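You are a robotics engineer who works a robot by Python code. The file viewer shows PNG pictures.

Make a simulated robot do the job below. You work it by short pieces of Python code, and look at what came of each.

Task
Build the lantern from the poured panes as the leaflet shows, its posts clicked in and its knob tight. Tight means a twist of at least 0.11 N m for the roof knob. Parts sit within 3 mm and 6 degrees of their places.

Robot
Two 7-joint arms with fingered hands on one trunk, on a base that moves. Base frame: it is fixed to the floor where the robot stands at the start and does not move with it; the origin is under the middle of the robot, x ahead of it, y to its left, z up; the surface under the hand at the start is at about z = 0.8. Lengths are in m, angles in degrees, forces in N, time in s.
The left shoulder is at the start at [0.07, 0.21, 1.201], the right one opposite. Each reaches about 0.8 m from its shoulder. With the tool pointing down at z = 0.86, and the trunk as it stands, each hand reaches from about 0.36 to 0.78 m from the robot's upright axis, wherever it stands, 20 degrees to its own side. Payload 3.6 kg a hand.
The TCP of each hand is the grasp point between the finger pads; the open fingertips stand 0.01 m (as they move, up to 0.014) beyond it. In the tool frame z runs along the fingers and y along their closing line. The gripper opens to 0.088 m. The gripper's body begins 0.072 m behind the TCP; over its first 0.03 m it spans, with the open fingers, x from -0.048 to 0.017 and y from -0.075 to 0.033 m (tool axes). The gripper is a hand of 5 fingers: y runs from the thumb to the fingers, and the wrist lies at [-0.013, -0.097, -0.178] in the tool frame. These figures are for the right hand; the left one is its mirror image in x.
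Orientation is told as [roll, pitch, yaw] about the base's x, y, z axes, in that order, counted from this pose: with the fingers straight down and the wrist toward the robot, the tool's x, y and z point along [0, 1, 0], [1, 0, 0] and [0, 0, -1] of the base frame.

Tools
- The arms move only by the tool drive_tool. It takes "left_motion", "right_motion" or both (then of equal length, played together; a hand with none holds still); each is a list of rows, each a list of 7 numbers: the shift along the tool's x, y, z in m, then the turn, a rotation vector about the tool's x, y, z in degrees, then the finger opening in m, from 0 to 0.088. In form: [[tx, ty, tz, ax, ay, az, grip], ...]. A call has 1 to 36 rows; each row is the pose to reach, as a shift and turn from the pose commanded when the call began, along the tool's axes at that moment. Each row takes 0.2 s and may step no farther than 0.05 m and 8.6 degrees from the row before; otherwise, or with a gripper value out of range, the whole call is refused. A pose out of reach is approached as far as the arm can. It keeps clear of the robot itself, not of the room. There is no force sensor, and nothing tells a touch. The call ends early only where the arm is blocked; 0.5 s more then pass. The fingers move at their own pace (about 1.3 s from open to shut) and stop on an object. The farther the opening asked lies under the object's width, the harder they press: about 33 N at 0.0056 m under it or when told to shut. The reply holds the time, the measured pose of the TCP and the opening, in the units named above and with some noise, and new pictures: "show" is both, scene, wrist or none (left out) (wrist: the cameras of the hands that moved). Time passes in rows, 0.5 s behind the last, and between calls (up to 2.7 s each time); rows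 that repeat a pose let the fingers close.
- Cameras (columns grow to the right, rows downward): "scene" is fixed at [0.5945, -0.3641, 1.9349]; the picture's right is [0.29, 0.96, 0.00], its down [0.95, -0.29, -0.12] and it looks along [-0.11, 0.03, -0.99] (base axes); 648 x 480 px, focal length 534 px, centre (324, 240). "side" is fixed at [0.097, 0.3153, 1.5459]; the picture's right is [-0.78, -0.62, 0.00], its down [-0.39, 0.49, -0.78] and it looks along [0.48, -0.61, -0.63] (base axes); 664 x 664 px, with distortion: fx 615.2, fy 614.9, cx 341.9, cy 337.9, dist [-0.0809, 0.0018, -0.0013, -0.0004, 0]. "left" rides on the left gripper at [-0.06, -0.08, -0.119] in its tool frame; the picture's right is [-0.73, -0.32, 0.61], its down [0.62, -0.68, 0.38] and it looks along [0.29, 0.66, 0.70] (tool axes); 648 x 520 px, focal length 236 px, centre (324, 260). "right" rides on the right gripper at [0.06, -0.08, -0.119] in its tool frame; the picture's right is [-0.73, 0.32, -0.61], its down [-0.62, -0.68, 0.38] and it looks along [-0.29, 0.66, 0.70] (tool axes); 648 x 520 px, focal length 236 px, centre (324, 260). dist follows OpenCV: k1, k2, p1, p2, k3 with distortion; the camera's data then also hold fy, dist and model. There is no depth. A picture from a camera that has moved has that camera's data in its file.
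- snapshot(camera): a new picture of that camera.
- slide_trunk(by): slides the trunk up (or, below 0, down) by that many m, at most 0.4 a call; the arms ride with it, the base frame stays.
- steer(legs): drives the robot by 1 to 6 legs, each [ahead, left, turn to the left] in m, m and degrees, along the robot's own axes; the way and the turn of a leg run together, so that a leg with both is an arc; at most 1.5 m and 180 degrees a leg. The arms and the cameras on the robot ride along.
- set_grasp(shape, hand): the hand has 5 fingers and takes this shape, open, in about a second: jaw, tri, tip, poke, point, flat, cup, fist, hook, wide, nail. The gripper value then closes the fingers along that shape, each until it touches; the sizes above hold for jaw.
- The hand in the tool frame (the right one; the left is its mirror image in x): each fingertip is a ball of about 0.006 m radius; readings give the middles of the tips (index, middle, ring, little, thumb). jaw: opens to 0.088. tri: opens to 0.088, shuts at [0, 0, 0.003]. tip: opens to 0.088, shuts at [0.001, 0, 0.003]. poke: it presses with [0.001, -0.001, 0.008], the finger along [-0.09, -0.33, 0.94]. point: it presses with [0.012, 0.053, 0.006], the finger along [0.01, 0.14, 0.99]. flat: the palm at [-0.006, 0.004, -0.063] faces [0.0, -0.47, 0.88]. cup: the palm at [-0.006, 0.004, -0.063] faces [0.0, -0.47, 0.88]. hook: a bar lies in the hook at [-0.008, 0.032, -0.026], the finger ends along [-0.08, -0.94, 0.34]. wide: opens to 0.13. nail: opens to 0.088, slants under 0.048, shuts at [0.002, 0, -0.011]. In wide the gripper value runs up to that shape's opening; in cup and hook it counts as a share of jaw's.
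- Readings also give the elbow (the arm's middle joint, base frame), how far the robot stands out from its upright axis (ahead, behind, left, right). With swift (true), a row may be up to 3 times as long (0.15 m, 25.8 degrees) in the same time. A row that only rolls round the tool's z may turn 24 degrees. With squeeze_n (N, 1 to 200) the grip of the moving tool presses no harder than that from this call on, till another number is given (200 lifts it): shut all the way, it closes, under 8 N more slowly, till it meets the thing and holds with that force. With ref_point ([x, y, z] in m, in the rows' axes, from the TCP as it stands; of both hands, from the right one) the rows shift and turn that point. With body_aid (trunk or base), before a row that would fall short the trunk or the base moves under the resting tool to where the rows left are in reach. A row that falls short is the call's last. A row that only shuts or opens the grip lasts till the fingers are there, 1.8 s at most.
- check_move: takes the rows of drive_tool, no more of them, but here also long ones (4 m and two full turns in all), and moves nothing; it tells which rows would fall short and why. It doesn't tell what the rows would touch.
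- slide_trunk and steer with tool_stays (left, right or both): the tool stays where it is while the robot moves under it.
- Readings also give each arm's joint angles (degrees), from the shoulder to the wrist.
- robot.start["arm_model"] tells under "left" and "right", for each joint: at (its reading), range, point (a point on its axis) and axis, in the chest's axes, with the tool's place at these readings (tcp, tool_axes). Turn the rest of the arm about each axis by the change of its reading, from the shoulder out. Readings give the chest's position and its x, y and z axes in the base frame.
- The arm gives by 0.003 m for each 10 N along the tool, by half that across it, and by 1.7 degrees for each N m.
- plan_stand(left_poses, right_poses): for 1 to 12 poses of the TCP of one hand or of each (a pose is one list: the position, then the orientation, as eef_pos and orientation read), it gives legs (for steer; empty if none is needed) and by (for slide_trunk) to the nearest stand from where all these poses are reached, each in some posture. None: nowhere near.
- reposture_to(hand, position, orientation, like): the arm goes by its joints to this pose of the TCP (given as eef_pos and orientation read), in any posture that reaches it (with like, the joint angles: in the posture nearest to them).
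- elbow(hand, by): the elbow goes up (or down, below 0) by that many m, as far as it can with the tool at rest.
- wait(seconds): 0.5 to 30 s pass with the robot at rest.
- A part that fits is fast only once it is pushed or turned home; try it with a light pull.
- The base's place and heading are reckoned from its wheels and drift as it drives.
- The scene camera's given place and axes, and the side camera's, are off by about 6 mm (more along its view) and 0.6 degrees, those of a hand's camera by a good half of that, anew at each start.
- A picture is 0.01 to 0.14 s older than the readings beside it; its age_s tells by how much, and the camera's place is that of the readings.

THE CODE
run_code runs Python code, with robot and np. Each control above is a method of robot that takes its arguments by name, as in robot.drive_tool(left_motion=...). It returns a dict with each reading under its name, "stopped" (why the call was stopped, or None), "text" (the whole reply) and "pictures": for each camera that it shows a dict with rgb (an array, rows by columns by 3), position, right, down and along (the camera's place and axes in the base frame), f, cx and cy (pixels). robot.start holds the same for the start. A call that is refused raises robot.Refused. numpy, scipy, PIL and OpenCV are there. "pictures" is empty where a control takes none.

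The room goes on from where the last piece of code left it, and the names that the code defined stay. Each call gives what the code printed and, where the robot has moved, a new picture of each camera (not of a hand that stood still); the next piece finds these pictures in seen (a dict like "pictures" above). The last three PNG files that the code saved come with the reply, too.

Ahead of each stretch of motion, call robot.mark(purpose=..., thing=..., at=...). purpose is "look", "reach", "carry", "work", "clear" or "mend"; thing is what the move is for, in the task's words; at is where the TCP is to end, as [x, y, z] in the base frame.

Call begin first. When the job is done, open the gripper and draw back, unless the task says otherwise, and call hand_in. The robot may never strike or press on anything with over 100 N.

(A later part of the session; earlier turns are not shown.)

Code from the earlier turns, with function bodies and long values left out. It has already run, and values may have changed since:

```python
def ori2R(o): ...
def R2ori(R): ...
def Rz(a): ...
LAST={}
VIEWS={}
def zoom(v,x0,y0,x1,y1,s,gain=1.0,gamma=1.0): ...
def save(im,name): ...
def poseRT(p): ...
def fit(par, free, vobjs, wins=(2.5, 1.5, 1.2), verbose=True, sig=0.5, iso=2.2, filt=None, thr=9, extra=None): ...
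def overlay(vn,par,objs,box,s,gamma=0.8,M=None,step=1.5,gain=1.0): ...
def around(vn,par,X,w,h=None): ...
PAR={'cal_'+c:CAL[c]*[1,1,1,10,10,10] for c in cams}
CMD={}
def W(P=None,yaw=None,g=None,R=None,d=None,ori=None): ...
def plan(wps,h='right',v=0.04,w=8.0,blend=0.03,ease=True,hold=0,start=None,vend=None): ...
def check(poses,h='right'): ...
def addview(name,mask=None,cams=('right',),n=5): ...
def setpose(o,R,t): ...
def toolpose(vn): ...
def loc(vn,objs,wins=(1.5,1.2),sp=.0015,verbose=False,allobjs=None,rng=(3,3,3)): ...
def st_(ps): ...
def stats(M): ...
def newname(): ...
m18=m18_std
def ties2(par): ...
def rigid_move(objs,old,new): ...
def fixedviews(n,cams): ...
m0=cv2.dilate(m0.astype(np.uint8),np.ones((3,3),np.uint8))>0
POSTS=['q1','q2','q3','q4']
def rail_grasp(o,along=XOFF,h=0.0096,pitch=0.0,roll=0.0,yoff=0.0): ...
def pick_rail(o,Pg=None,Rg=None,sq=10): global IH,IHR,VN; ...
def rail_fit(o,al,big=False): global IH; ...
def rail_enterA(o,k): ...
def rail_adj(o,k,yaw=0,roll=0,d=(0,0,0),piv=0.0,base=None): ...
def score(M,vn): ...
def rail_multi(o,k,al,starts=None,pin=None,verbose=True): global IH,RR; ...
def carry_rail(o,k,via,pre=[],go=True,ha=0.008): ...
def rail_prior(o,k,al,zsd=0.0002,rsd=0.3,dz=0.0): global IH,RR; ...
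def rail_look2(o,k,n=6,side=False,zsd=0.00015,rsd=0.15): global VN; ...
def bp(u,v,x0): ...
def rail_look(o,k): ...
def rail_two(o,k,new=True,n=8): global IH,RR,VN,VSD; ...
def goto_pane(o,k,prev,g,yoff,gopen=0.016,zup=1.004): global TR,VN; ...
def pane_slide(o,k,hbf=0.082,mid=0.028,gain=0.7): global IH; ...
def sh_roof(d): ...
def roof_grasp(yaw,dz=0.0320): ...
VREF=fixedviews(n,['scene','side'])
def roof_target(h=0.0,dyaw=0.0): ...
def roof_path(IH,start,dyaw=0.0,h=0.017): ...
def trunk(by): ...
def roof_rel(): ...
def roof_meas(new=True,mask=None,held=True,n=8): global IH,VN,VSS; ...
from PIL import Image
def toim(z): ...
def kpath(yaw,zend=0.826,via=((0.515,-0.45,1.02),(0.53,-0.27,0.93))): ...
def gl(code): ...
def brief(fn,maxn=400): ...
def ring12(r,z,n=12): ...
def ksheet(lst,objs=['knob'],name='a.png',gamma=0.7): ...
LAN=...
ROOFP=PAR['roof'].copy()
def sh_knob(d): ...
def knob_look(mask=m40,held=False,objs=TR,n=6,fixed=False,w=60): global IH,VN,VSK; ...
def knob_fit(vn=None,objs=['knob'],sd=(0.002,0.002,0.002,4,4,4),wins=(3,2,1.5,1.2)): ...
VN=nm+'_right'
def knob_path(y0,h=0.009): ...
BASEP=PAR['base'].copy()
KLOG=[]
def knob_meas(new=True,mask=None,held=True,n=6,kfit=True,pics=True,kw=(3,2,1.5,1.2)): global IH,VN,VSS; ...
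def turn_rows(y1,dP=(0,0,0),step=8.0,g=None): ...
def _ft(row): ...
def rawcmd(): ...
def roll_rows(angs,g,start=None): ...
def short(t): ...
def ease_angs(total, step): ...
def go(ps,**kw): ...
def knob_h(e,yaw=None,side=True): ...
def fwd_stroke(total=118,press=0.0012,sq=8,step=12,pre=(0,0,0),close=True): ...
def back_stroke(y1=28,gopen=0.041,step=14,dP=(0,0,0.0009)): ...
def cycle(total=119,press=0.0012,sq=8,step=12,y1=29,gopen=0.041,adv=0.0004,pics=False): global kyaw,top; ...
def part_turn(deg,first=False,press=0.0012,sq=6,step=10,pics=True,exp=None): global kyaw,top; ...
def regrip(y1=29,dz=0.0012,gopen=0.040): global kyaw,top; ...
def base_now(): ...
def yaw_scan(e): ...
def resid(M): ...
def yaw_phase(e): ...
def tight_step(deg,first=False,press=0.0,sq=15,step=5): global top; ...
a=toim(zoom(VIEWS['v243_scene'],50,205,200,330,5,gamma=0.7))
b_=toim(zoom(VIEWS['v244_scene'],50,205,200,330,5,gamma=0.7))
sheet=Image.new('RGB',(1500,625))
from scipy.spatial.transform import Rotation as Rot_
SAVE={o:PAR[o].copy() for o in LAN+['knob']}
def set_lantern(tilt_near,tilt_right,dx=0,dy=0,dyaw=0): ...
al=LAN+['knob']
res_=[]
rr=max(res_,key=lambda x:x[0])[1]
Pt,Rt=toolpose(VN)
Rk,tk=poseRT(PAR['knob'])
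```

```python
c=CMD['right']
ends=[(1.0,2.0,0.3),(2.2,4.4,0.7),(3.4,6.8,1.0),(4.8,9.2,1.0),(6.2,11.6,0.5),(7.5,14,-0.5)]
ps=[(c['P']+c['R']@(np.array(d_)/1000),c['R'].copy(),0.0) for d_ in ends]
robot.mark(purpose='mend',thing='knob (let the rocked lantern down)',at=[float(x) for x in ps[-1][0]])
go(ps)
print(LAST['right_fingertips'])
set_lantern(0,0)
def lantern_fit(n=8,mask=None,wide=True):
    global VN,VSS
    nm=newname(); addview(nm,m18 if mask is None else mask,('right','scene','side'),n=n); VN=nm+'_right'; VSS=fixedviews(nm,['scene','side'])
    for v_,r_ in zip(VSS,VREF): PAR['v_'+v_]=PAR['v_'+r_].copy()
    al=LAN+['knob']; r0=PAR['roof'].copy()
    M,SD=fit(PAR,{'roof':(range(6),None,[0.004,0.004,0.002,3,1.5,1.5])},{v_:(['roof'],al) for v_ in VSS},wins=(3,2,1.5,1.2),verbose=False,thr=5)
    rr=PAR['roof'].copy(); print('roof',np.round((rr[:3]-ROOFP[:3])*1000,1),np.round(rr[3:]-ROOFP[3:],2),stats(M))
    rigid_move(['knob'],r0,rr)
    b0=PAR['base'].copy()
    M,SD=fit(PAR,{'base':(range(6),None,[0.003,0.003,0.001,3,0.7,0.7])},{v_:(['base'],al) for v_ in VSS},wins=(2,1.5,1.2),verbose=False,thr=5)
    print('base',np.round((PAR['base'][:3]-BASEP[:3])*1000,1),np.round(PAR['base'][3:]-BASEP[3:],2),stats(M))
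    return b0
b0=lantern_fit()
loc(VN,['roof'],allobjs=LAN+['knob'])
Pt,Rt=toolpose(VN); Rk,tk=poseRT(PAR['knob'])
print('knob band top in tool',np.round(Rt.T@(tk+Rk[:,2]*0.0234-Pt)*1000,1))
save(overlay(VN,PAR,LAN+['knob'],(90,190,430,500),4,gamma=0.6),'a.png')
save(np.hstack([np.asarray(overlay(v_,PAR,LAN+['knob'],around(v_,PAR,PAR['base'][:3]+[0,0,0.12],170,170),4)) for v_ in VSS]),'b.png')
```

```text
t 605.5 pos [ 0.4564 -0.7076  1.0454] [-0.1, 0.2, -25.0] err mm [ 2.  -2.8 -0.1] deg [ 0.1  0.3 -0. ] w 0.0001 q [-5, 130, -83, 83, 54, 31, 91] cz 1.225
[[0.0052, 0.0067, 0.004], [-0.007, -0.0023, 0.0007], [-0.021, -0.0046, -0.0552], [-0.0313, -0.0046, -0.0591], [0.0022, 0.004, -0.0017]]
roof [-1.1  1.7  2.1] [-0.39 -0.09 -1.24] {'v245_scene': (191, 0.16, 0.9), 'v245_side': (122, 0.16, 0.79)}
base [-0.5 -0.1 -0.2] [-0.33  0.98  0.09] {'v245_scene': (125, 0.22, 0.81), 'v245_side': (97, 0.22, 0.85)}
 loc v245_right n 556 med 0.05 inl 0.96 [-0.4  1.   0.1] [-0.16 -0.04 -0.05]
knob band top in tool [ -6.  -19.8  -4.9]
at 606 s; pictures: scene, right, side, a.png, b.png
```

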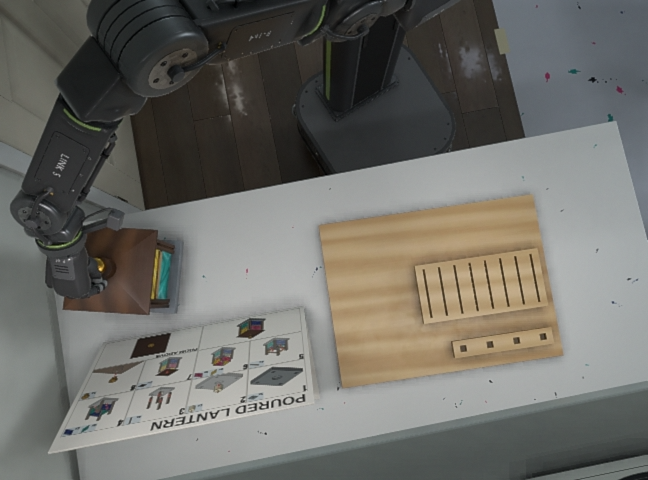

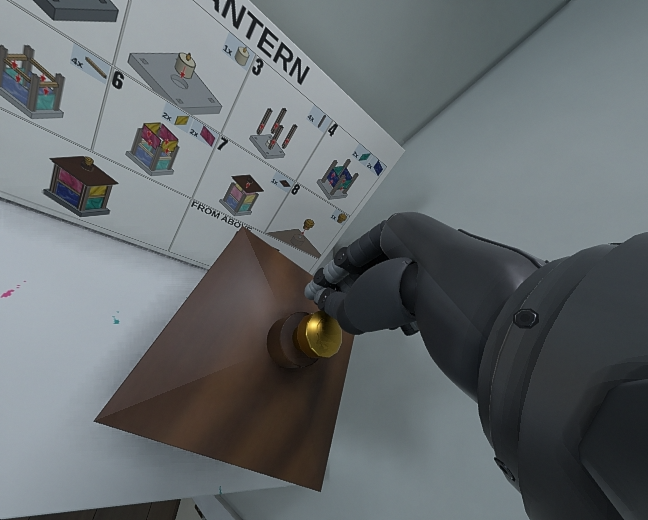

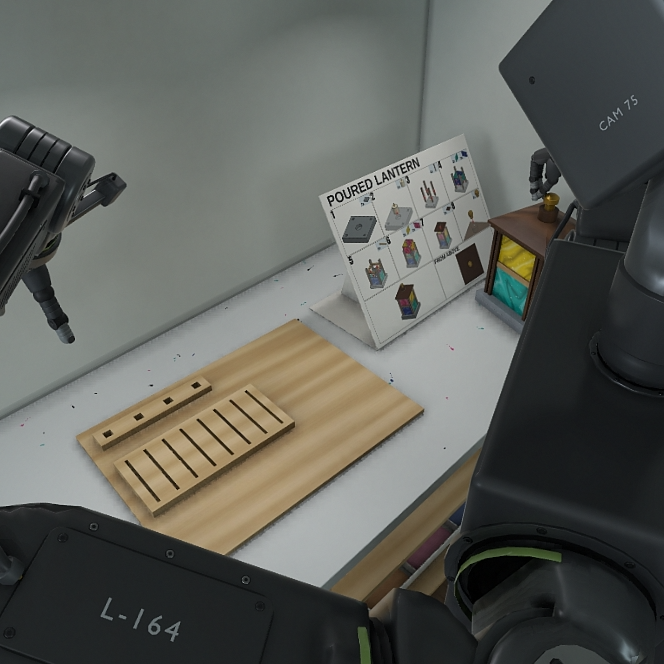

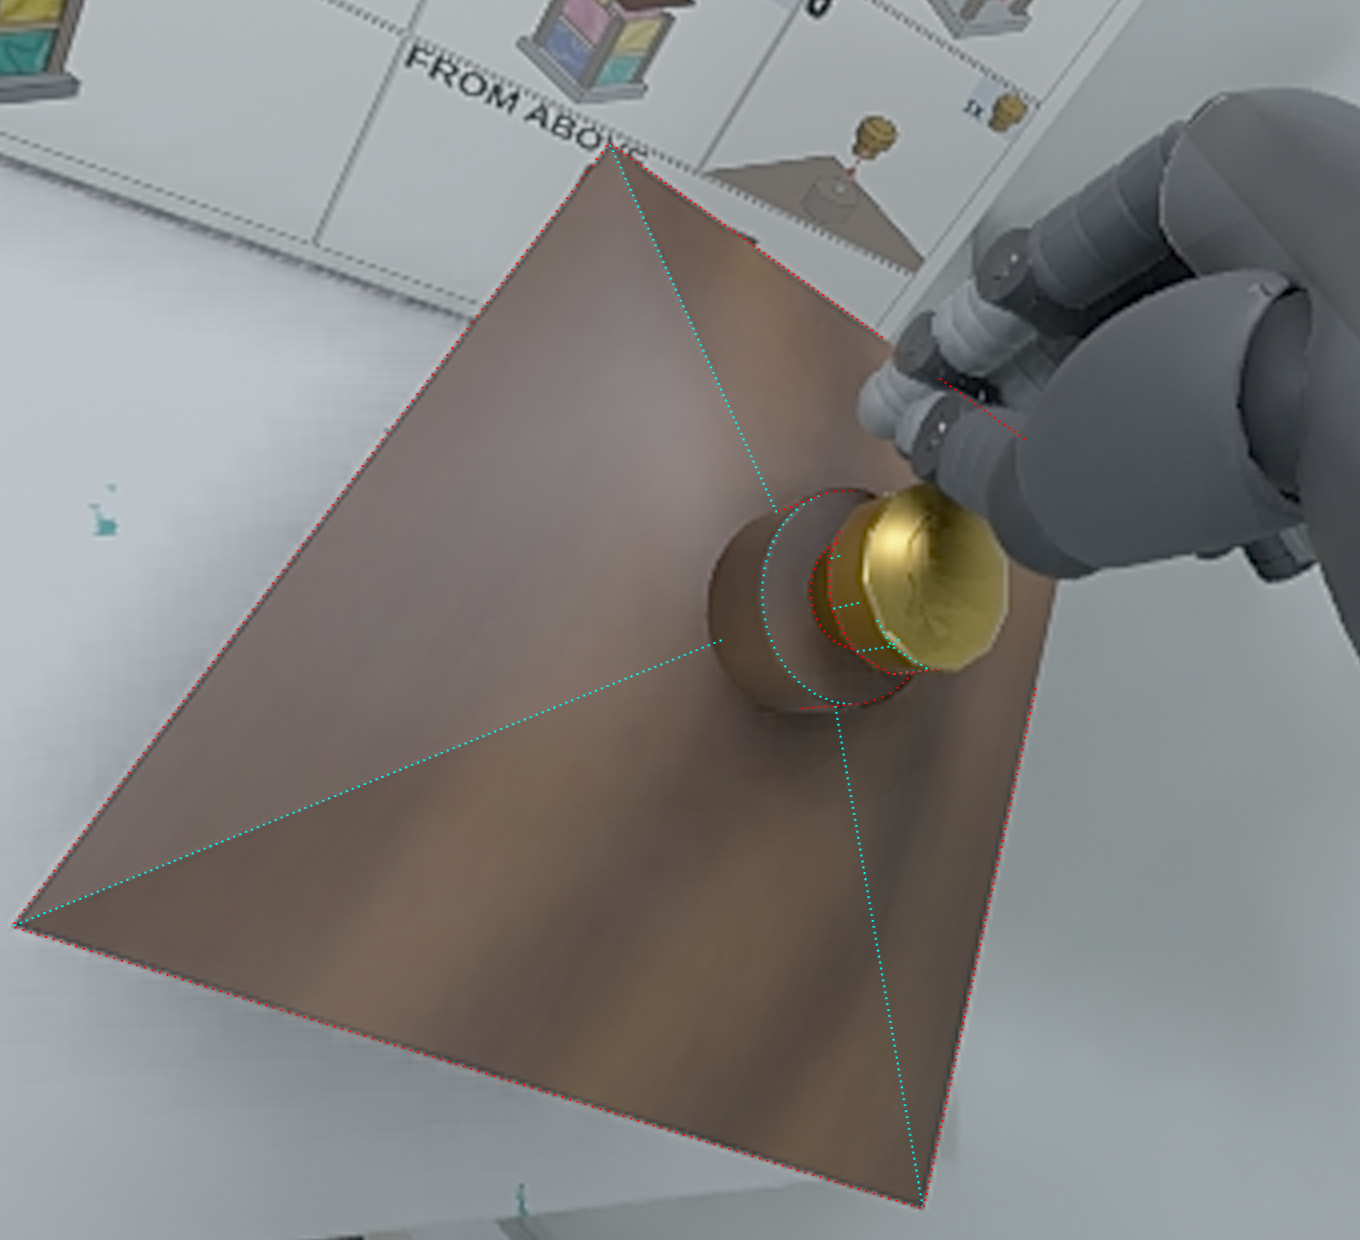

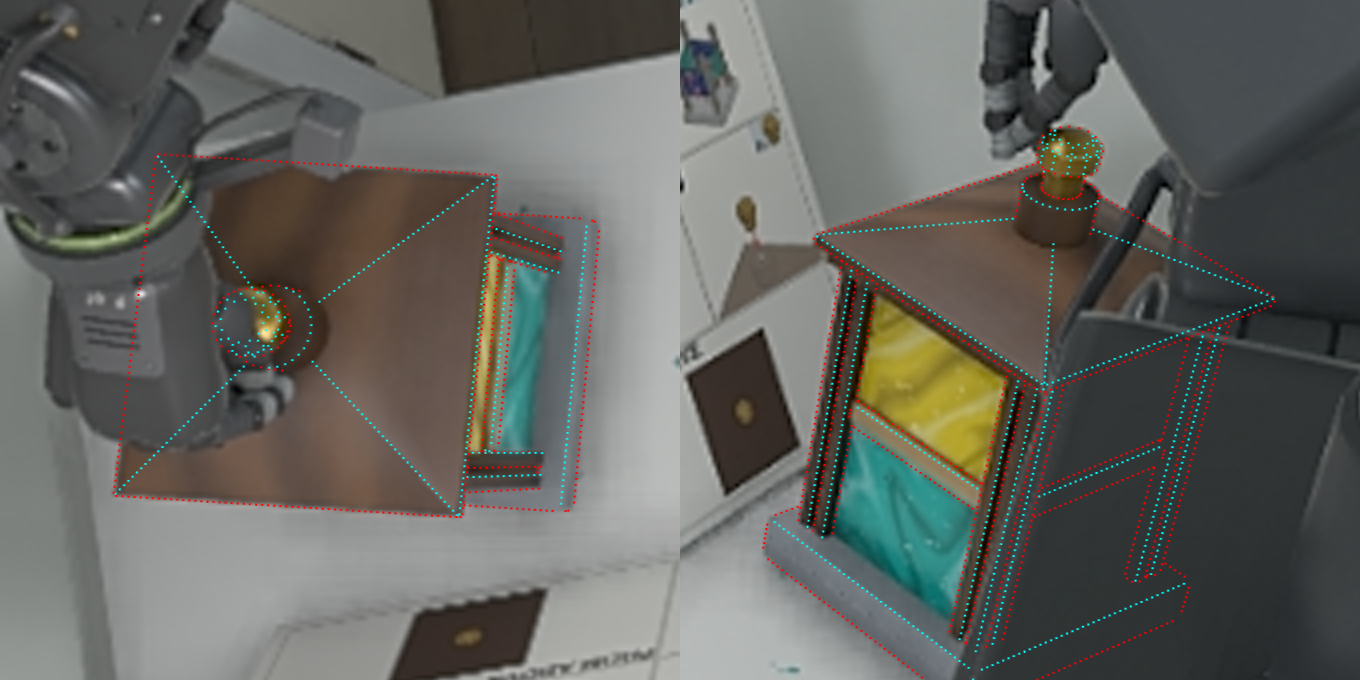

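```python
c=CMD['right']
ends=[(0,2.0,0.3),(0.2,4.5,0.6),(0.4,7,0.8),(0.6,10,0.8),(0.8,13,0)]
ps=[(c['P']+c['R']@(np.array(d_)/1000),c['R'].copy(),0.0) for d_ in ends]
robot.mark(purpose='mend',thing='knob (free it from the fingers)',at=[float(x) for x in ps[-1][0]])
go(ps)
print(LAST['right_fingertips'])
set_lantern(0,0)
b0=lantern_fit()
loc(VN,['roof'],allobjs=LAN+['knob'])
Pt,Rt=toolpose(VN); Rk,tk=poseRT(PAR['knob'])
print('knob band top in tool',np.round(Rt.T@(tk+Rk[:,2]*0.0234-Pt)*1000,1))
save(overlay(VN,PAR,LAN+['knob'],(60,210,400,520),4,gamma=0.6),'a.png')
save(np.hstack([np.asarray(overlay(v_,PAR,LAN+['knob'],around(v_,PAR,PAR['base'][:3]+[0,0,0.12],170,170),4)) for v_ in VSS]),'b.png')
```

```text
t 607.5 pos [ 0.4675 -0.708   1.0461] [0.0, 0.2, -25.0] err mm [1.  1.6 0.6] deg [ 0.2  0.3 -0. ] w 0.0001 q [-7, 130, -81, 80, 53, 32, 93] cz 1.2247
[[0.0074, 0.0052, 0.0042], [-0.0081, -0.006, -0.0016], [-0.021, -0.0046, -0.0552], [-0.0313, -0.0046, -0.0591], [0.0008, 0.0036, -0.0019]]
roof [-0.1  0.7  0.3] [-0.41 -0.12 -0.06] {'v246_scene': (189, 0.17, 0.88), 'v246_side': (99, 0.14, 0.84)}
base [-0.2 -0.  -0.4] [-0.2   0.81  0.26] {'v246_scene': (122, 0.22, 0.8), 'v246_side': (103, 0.21, 0.84)}
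 loc v246_right n 540 med 0.07 inl 0.95 [ 0.1  0.5 -0.6] [-0.08  0.07 -0.1 ]
knob band top in tool [ -9.4 -27.1  -2.7]
at 607 s; pictures: scene, right, side, a.png, b.png
```

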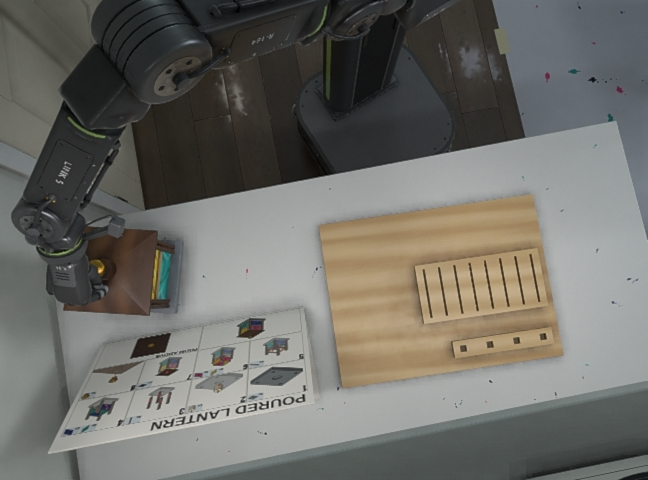

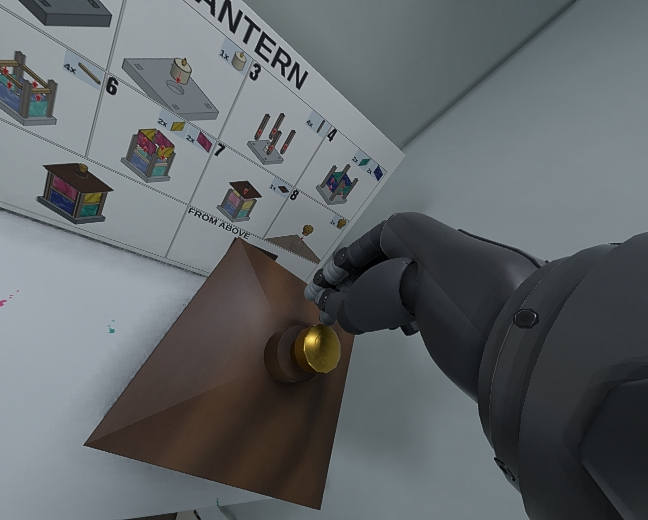

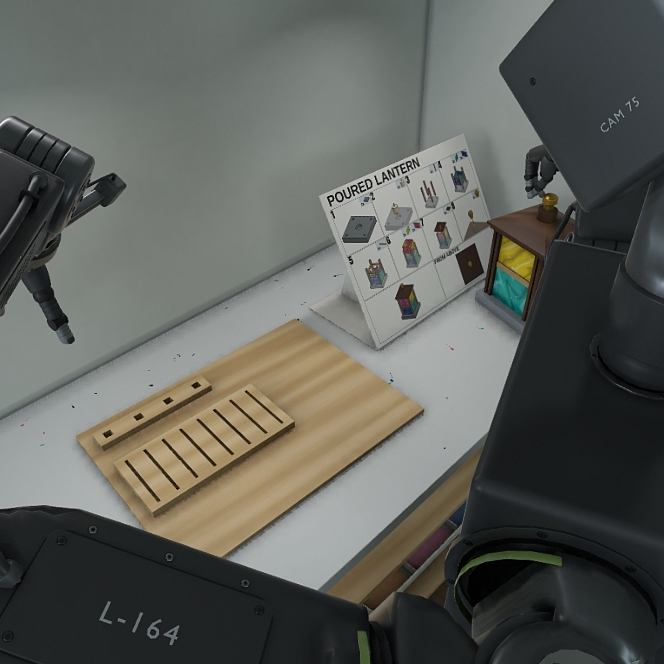

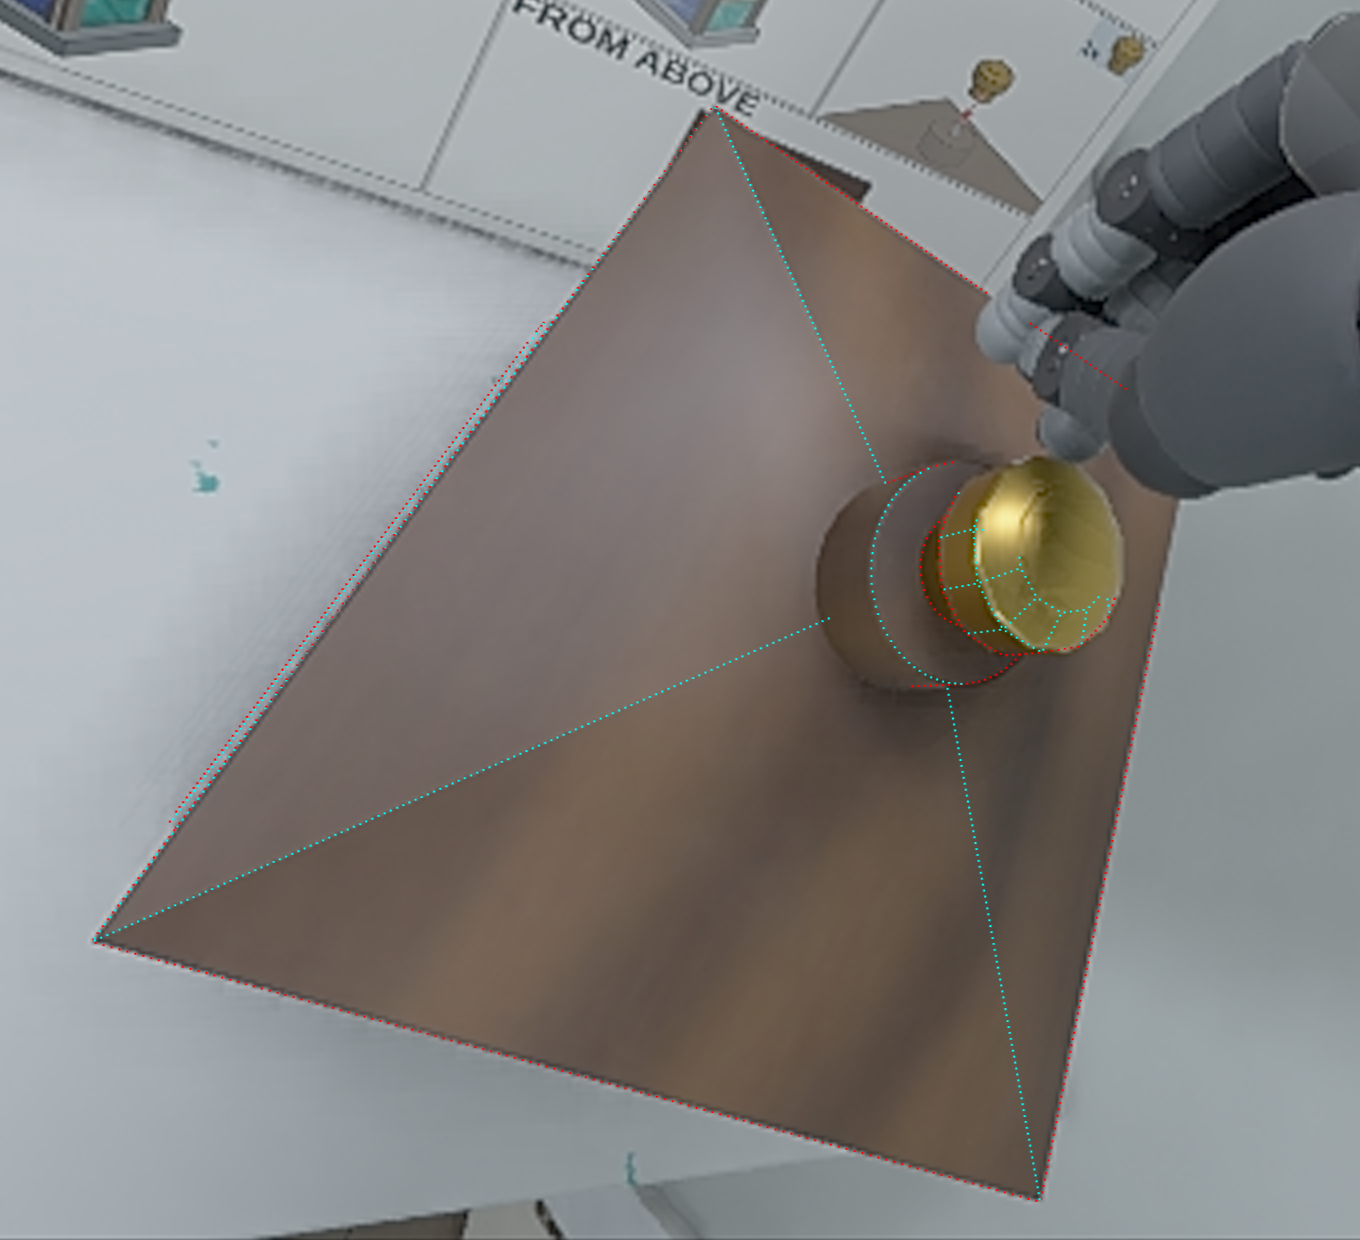

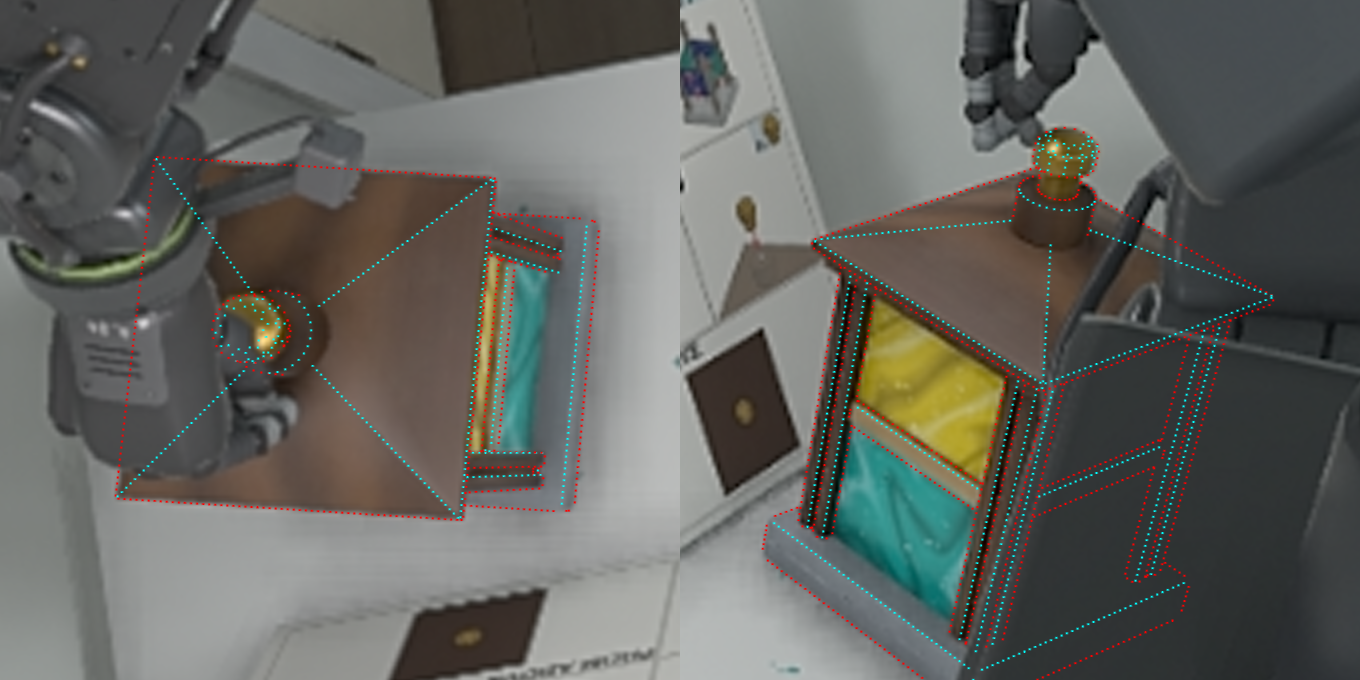

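```python
def clear_yaw(vn,roofp,poly=None):
    v=VIEWS[vn]; old=v['mask']
    m=np.array(old).copy()
    sv_r=PAR['roof'].copy(); sv_k=PAR['knob'].copy(); PAR['roof']=roofp.copy()
    Rr_,tr_=poseRT(roofp); tp_=tr_+Rr_@np.array([0,0,PAR['d_roof'][4]+0.0008])
    if poly is not None:
        x0,y0,x1,y1=poly; m[y0:y1,x0:x1]=m[5,5]; v['mask']=m
    out=[]
    for yw in [17,22,27]:
        PAR['knob']=np.r_[tp_,yw,roofp[4],roofp[5]]
        M,SD=fit(PAR,{'knob':([0,1,2,3],None,[0.0007,0.0007,0.0007,15])},{vn:(['knob'],LAN+['knob'])},wins=(2,1.5,1.2,1.0,1.0),verbose=False,thr=4)
        out.append((round(float(PAR['knob'][3]-(roofp[3]-ROOFP[3])),1),stats(M)[vn]))
    im=toim(overlay(vn,PAR,['knob'],around(vn,PAR,tp_+[0,0,0.018],70,70),10,gamma=0.6))
    v['mask']=old; PAR['roof']=sv_r; PAR['knob']=sv_k
    return out,im
ROOFN=PAR['roof'].copy()
o1,im1=clear_yaw('v246_right',ROOFN,(285,328,345,385)); print('now',o1)
for nm_ in ['v236_right','v240_right']:
    e=[x for x in KLOG if x['vn']==nm_][0]; o2,im2=clear_yaw(nm_,e['roof'],(290,285,340,328)); print(nm_,o2)
sheet=Image.new('RGB',(1400,700)); sheet.paste(im1,(0,0)); sheet.paste(im2,(700,0)); sheet.save('a.png')
print('hand lag behind its command about the vertical (deg), by camera:')
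for e in KLOG[4:]:
    if e['vn'] in('v222_right','v244_right'): continue
    print(e['vn'],'yaw %.0f'%R2ori(e['Rt'])[2],'shut' if e['cmd']['g']==0 else 'open','lag %.2f'%(R2ori(e['Rt'])[2]-R2ori(e['cmd']['R'])[2]))
print('now free',round(R2ori(toolpose(VN)[1])[2]-R2ori(CMD['right']['R'])[2],2))
```

```text
now [(12.2, (136, 0.22, 0.85)), (22.5, (145, 0.35, 0.69)), (30.5, (150, 0.36, 0.69))]
v236_right [(25.3, (149, 0.24, 0.76)), (27.2, (151, 0.25, 0.77)), (27.6, (153, 0.27, 0.79))]
v240_right [(24.8, (141, 0.24, 0.77)), (24.9, (141, 0.23, 0.77)), (24.9, (141, 0.26, 0.77))]
hand lag behind its command about the vertical (deg), by camera:
v218_right yaw 28 shut lag -0.01
v219_right yaw 28 shut lag -0.04
v220_right yaw -20 shut lag 0.14
v221_right yaw -84 shut lag -0.08
v223_right yaw 28 open lag -0.10
v224_right yaw -90 shut lag 0.10
v225_right yaw 29 open lag 0.08
v226_right yaw 29 open lag 0.00
v227_right yaw 29 open lag -0.20
v228_right yaw 29 open lag 0.02
v229_right yaw 29 open lag -0.09
v230_right yaw 29 open lag -0.06
v231_right yaw 29 open lag -0.03
v232_right yaw 29 open lag -0.22
v233_right yaw -11 shut lag -0.02
v234_right yaw -51 shut lag 0.20
v235_right yaw -89 shut lag 0.15
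v236_right yaw 29 open lag 0.02
v237_right yaw -11 shut lag 0.08
v238_right yaw -51 shut lag -0.02
v239_right yaw -89 shut lag 0.11
v240_right yaw 29 open lag -0.05
v241_right yaw 17 shut lag 0.31
v242_right yaw 6 shut lag 0.54
v243_right yaw -9 shut lag 0.68
now free -0.02
at 607 s; pictures: a.png
```

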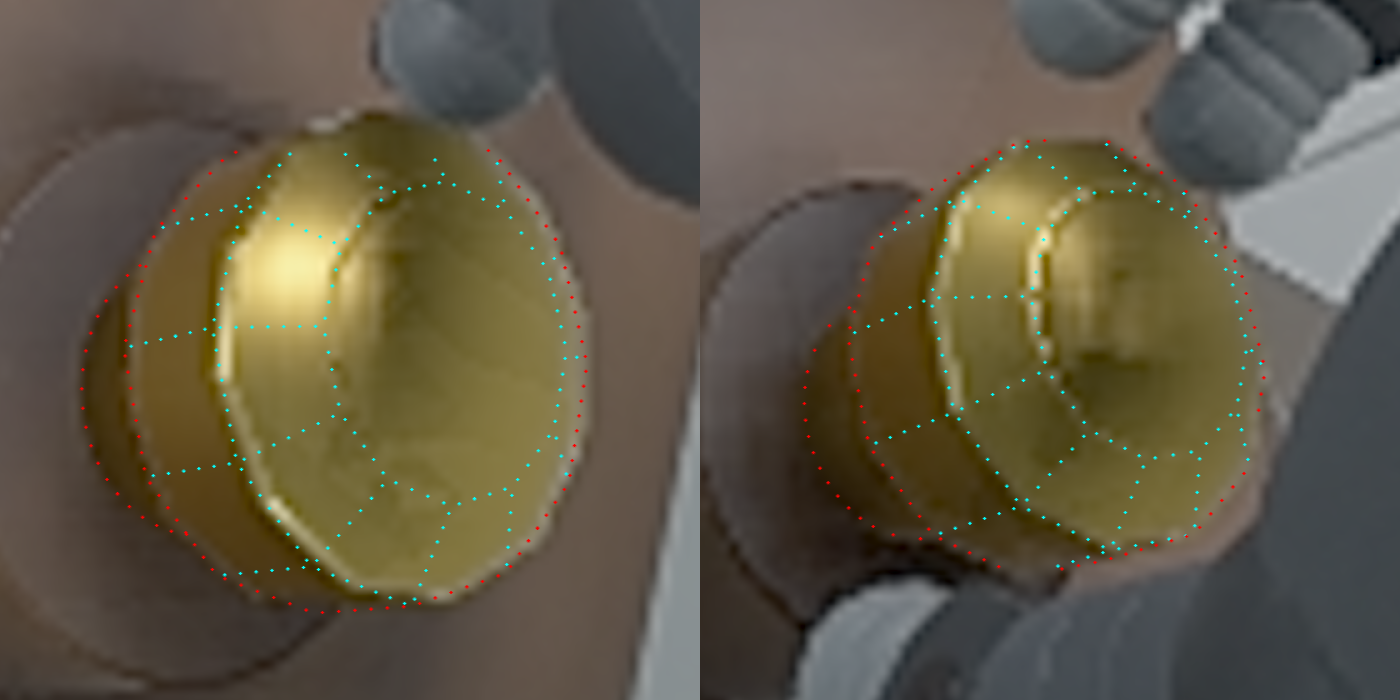

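```python
def multi_yaw(vn,roofp,poly=None,starts=range(0,30,5)):
    v=VIEWS[vn]; old=v['mask']; m=np.array(old).copy()
    sv_r=PAR['roof'].copy(); sv_k=PAR['knob'].copy(); PAR['roof']=roofp.copy()
    Rr_,tr_=poseRT(roofp); tp_=tr_+Rr_@np.array([0,0,PAR['d_roof'][4]+0.0008])
    if poly is not None:
        x0,y0,x1,y1=poly; m[y0:y1,x0:x1]=m[5,5]; v['mask']=m
    out=[]
    for yw in starts:
        PAR['knob']=np.r_[tp_,yw,roofp[4],roofp[5]]
        M,SD=fit(PAR,{'knob':([0,1,2,3],None,[0.0007,0.0007,0.0007,15])},{vn:(['knob'],LAN+['knob'])},wins=(2,1.5,1.2,1.0,1.0,1.0),verbose=False,thr=4)
        r=resid(M); out.append((round(float(np.sum(np.exp(-(r/0.3)**2))),1),round(float(PAR['knob'][3]-(roofp[3]-ROOFP[3]))%30,1),PAR['knob'].copy()))
    out.sort(key=lambda x:-x[0]); PAR['knob']=out[0][2]
    bx=around(vn,PAR,tp_+[0,0,0.019],56,56)
    ims_=[toim(zoom(VIEWS[vn],*bx,7,gamma=0.6)),toim(overlay(vn,PAR,['knob'],bx,7,gamma=0.6))]
    v['mask']=old; PAR['roof']=sv_r; PAR['knob']=sv_k
    return [(o[1],o[0]) for o in out],ims_
sheet=Image.new('RGB',(392*4,392*2))
for i,(nm_,poly) in enumerate([('v241_right',(290,286,340,314)),('v242_right',(290,286,340,314)),('v243_right',(290,286,340,314)),('v246_right',(285,328,345,385))]):
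    rp_=ROOFN if nm_=='v246_right' else [x for x in KLOG if x['vn']==nm_][0]['roof']
    o,ims_=multi_yaw(nm_,rp_,poly); print(nm_,o)
    sheet.paste(ims_[0],(392*i,0)); sheet.paste(ims_[1],(392*i,392))
sheet.save('a.png')
```

```text
v241_right [(27.0, 43.6), (27.5, 43.0), (2.7, 42.5), (21.2, 42.0), (20.6, 40.9), (8.9, 33.2)]
v242_right [(20.5, 51.5), (20.9, 46.3), (21.2, 45.4), (5.8, 33.3), (9.7, 33.1), (1.7, 31.0)]
v243_right [(6.1, 47.3), (6.2, 46.4), (9.1, 46.3), (18.7, 43.4), (18.6, 43.1), (23.7, 38.1)]
v246_right [(9.9, 74.7), (12.2, 72.9), (9.8, 72.8), (18.4, 61.5), (1.3, 57.3), (23.5, 54.8)]
at 607 s; pictures: a.png
```

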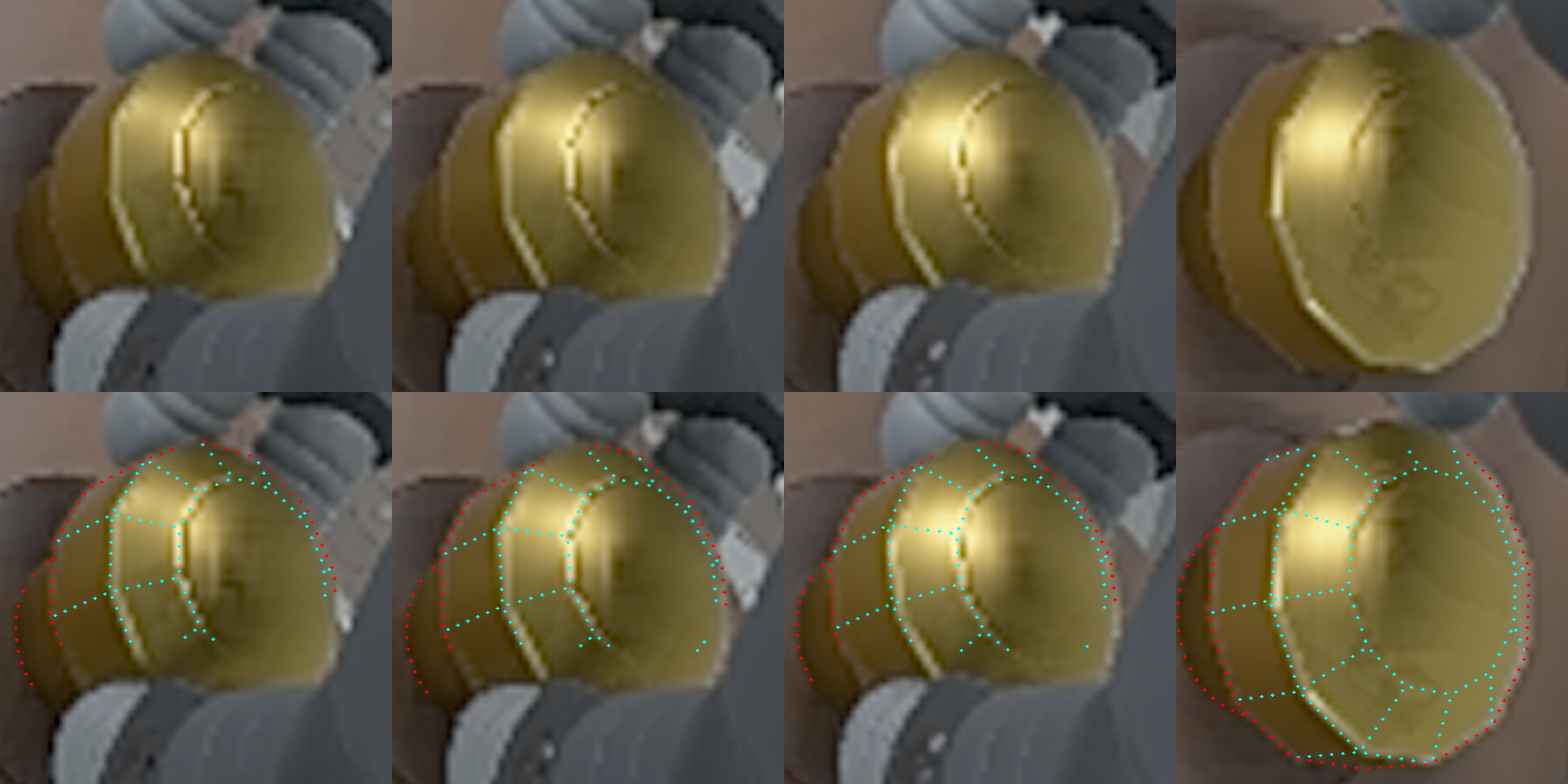

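```python
c=CMD['right']; P0=c['P'].copy()
p1=plan([W(P=P0+c['R']@np.array([0,0.003,-0.012]),g=0.0),W(P=P0+c['R']@np.array([0,0.004,-0.04]),g=0.0)],v=0.02,blend=0.003,ease=False)
for yw,Pe in [(-35,(0.40,-0.50,1.10)),(-25,(0.42,-0.50,1.11))]:
    p2=plan([W(P=P0+[-0.006,0.035,0.066],yaw=-26,g=0.06),W(P=np.array(Pe),yaw=yw,g=0.088)],start=st_(p1),blend=0.02)
    t=check(p1+p2); print(yw,len(p1),len(p2),short(t))
    if t.startswith('every'): break
for p in p1+p2: print(np.round(p[0],3),np.round(R2ori(p[1]),1),round(p[2],3))
```

```text
-35 3 8 right hand would fall short: row 7, 8, 9, 10, 11 (row 7: joint 2, 7 at its end (1 is at the shoulder); short by 0.012 m and 1.0 degrees; another posture of the arm reache
-25 3 8 right hand would fall short: row 8, 9, 10, 11 (row 8: joint 2, 7 at its end (1 is at the shoulder); short by 0.033 m and 0.0 degrees; another posture of the arm reaches t
[ 0.469 -0.711  1.059] [ -0.   -0.1 -25. ] 0.0
[ 0.47  -0.711  1.072] [ -0.   -0.1 -25. ] 0.0
[ 0.47  -0.711  1.086] [ -0.   -0.1 -25. ] 0.0
[ 0.466 -0.697  1.095] [ -0.   -0.1 -25.4] 0.023
[ 0.459 -0.668  1.111] [  0.   0. -26.] 0.061
[ 0.451 -0.634  1.111] [  0.    0.  -25.8] 0.066
[ 0.443 -0.6    1.111] [  0.    0.  -25.6] 0.072
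[ 0.435 -0.566  1.111] [  0.    0.  -25.4] 0.077
[ 0.427 -0.532  1.11 ] [  0.    0.  -25.2] 0.083
[ 0.422 -0.51   1.11 ] [  0.    0.  -25.1] 0.086
[ 0.42 -0.5   1.11] [  0.   0. -25.] 0.088
at 607 s; pictures: scene, side
```

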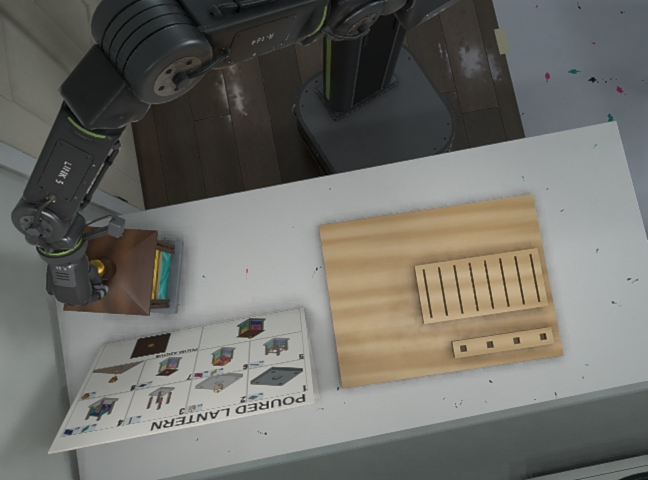

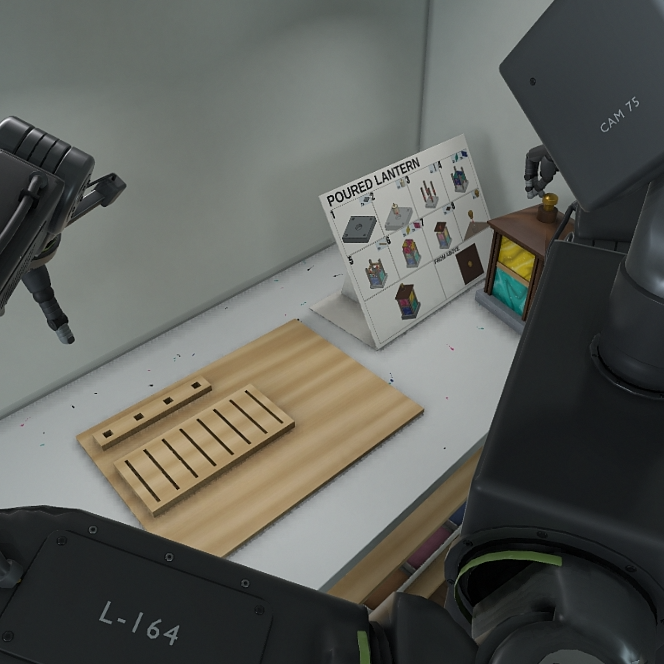

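```python
def inview(P,yw):
    R=ori2R([0,0,yw]); C=np.array(P)+R@np.array([0.06,-0.08,-0.119])
    rt_,dn_,al_=[R@np.array(x) for x in ([-0.73,0.32,-0.61],[-0.62,-0.68,0.38],[-0.29,0.66,0.70])]
    d_=np.array([0.42,-0.69,0.90])-C; z_=d_@al_
    return int(324+236*(d_@rt_)/z_),int(260+236*(d_@dn_)/z_)
OKP=[]
for Pe in [(0.33,-0.66,1.09),(0.36,-0.60,1.09),(0.40,-0.56,1.08),(0.44,-0.53,1.07),(0.48,-0.52,1.06),(0.52,-0.50,1.05),(0.50,-0.50,1.00)]:
    for yw in [-25,-10,5,20]:
        p2=plan([W(P=P0+[-0.004,0.02,0.056],yaw=-25+(yw+25)*0.2,g=0.05),W(P=np.array(Pe),yaw=yw,g=0.088)],start=st_(p1),blend=0.02)
        t=check(p1+p2)
        if t.startswith('every'): OKP.append((Pe,yw)); print(Pe,yw,len(p2),'lantern at px',inview(Pe,yw))
```

```text
(0.33, -0.66, 1.09) -25 6 lantern at px (257, 280)
(0.33, -0.66, 1.09) -10 6 lantern at px (271, 290)
(0.33, -0.66, 1.09) 5 6 lantern at px (281, 302)
(0.33, -0.66, 1.09) 20 8 lantern at px (289, 317)
(0.36, -0.6, 1.09) -25 6 lantern at px (292, 306)
(0.36, -0.6, 1.09) -10 6 lantern at px (298, 324)
(0.36, -0.6, 1.09) 5 6 lantern at px (301, 343)
(0.36, -0.6, 1.09) 20 8 lantern at px (299, 364)
(0.4, -0.56, 1.08) -10 6 lantern at px (318, 359)
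(0.4, -0.56, 1.08) 5 6 lantern at px (313, 385)
(0.4, -0.56, 1.08) 20 8 lantern at px (302, 412)
(0.44, -0.53, 1.07) -10 7 lantern at px (333, 395)
(0.44, -0.53, 1.07) 5 7 lantern at px (321, 430)
(0.44, -0.53, 1.07) 20 8 lantern at px (301, 465)
(0.48, -0.52, 1.06) -25 7 lantern at px (349, 394)
(0.48, -0.52, 1.06) -10 7 lantern at px (339, 433)
(0.48, -0.52, 1.06) 5 7 lantern at px (319, 475)
(0.48, -0.52, 1.06) 20 8 lantern at px (287, 519)
(0.52, -0.5, 1.05) -25 8 lantern at px (368, 429)
(0.52, -0.5, 1.05) -10 8 lantern at px (352, 480)
(0.52, -0.5, 1.05) 5 8 lantern at px (323, 538)
(0.52, -0.5, 1.05) 20 8 lantern at px (275, 601)
(0.5, -0.5, 1.0) -25 8 lantern at px (396, 414)
(0.5, -0.5, 1.0) -10 8 lantern at px (387, 468)
(0.5, -0.5, 1.0) 5 8 lantern at px (366, 531)
(0.5, -0.5, 1.0) 20 9 lantern at px (325, 604)
at 607 s; pictures: scene, side
```

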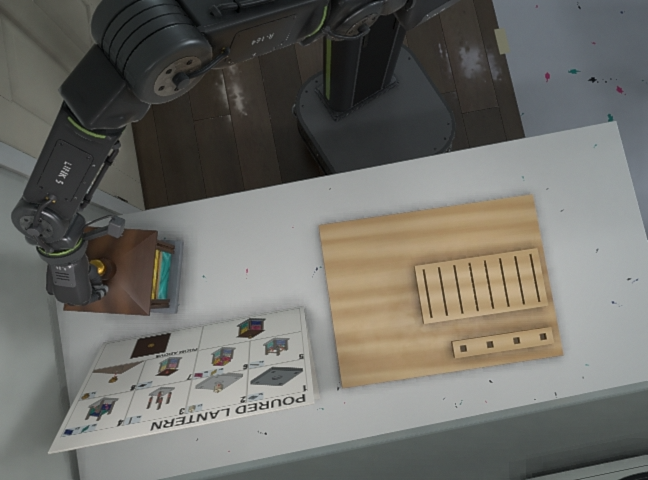

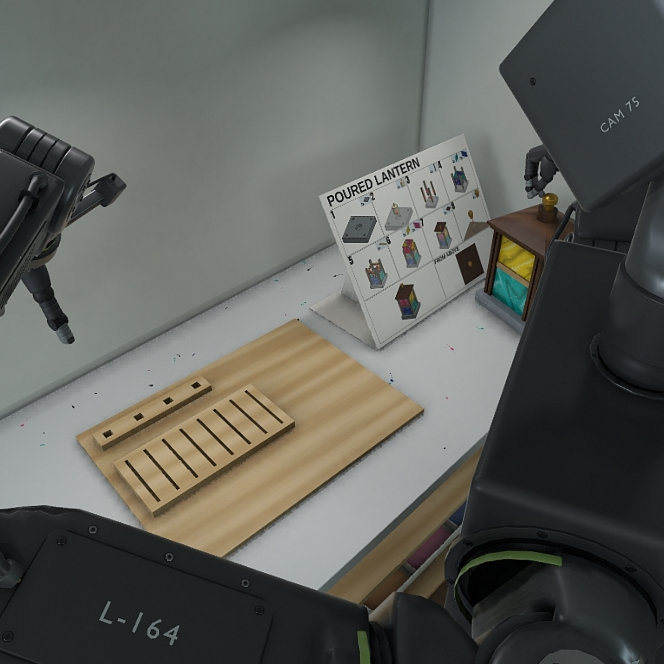

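```python
best=None
for Pe,yw in [((0.28,-0.62,1.10),-10),((0.29,-0.63,1.10),0),((0.30,-0.65,1.10),-10),((0.30,-0.65,1.10),0),((0.33,-0.66,1.10),-10)]:
    p2=plan([W(P=P0+[-0.016,0.004,0.058],yaw=-25+(yw+25)*0.15,g=0.04),W(P=np.array(Pe),yaw=yw,g=0.088)],start=st_(p1),blend=0.015)
    t=check(p1+p2); print(Pe,yw,short(t)[:60],inview(Pe,yw))
    if t.startswith('every'): best=(Pe,yw,p2); break
Pe,yw,p2=best
for p in p1+p2: print(np.round(p[0],3),np.round(R2ori(p[1]),1),round(p[2],3))
robot.mark(purpose='clear',thing='knob',at=[float(x) for x in Pe])
go(p1+p2)
print(LAST['right_width'])
set_lantern(0,0); r0_=PAR['roof'].copy(); PAR['roof']=ROOFN.copy(); rigid_move(['knob'],r0_,ROOFN)
b0=lantern_fit(n=10,mask=m0)
PAR['base']=b0
loc(VN,['roof','base']+POSTS,allobjs=LAN+['knob'])
bx=around(VN,PAR,PAR['base'][:3]+[0,0,0.11],230,230)
toim(zoom(VIEWS[VN],*bx,5,gamma=0.6)).save('a.png')
save(overlay(VN,PAR,LAN+['knob'],bx,5,gamma=0.6),'b.png')
save(np.hstack([np.asarray(overlay(v_,PAR,LAN+['knob'],around(v_,PAR,PAR['base'][:3]+[0,0,0.12],170,170),4)) for v_ in VSS]),'c.png')
```

```text
(0.28, -0.62, 1.1) -10 every row is in reach (298, 277)
[ 0.469 -0.711  1.059] [ -0.   -0.1 -25. ] 0.0
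[ 0.47  -0.711  1.072] [ -0.   -0.1 -25. ] 0.0
[ 0.47  -0.711  1.086] [ -0.   -0.1 -25. ] 0.0
[ 0.458 -0.708  1.097] [ -0.   -0.  -23.6] 0.025
[ 0.43  -0.695  1.103] [  0.    0.  -21.2] 0.046
[ 0.399 -0.68   1.102] [  0.    0.  -18.9] 0.054
[ 0.369 -0.665  1.102] [  0.    0.  -16.7] 0.063
[ 0.339 -0.65   1.101] [  0.    0.  -14.4] 0.071
[ 0.309 -0.634  1.101] [  0.    0.  -12.1] 0.08
[ 0.289 -0.625  1.1  ] [  0.    0.  -10.7] 0.085
[ 0.28 -0.62  1.1 ] [  0.   0. -10.] 0.088
t 610.3 pos [ 0.2795 -0.6166  1.103 ] [0.0, 0.1, -10.0] err mm [-0.5  3.4  3. ] deg [0.  0.1 0. ] w 0.0839 q [-4, 147, -113, 107, 65, 62, 52] cz 1.2248
0.0839
roof [0.  1.1 0.2] [-0.39 -0.   -0.21] {'v247_scene': (255, 0.14, 0.96), 'v247_side': (105, 0.17, 0.87)}
base [-0.2 -0.1 -0.5] [-0.17  0.82  0.22] {'v247_scene': (122, 0.22, 0.8), 'v247_side': (105, 0.24, 0.86)}
 loc v247_right n 484 med 0.12 inl 0.91 [ 0.6 -0.  -0.5] [ 0.06 -0.   -0.02]
at 610 s; pictures: scene, right, side, a.png, b.png, c.png
```

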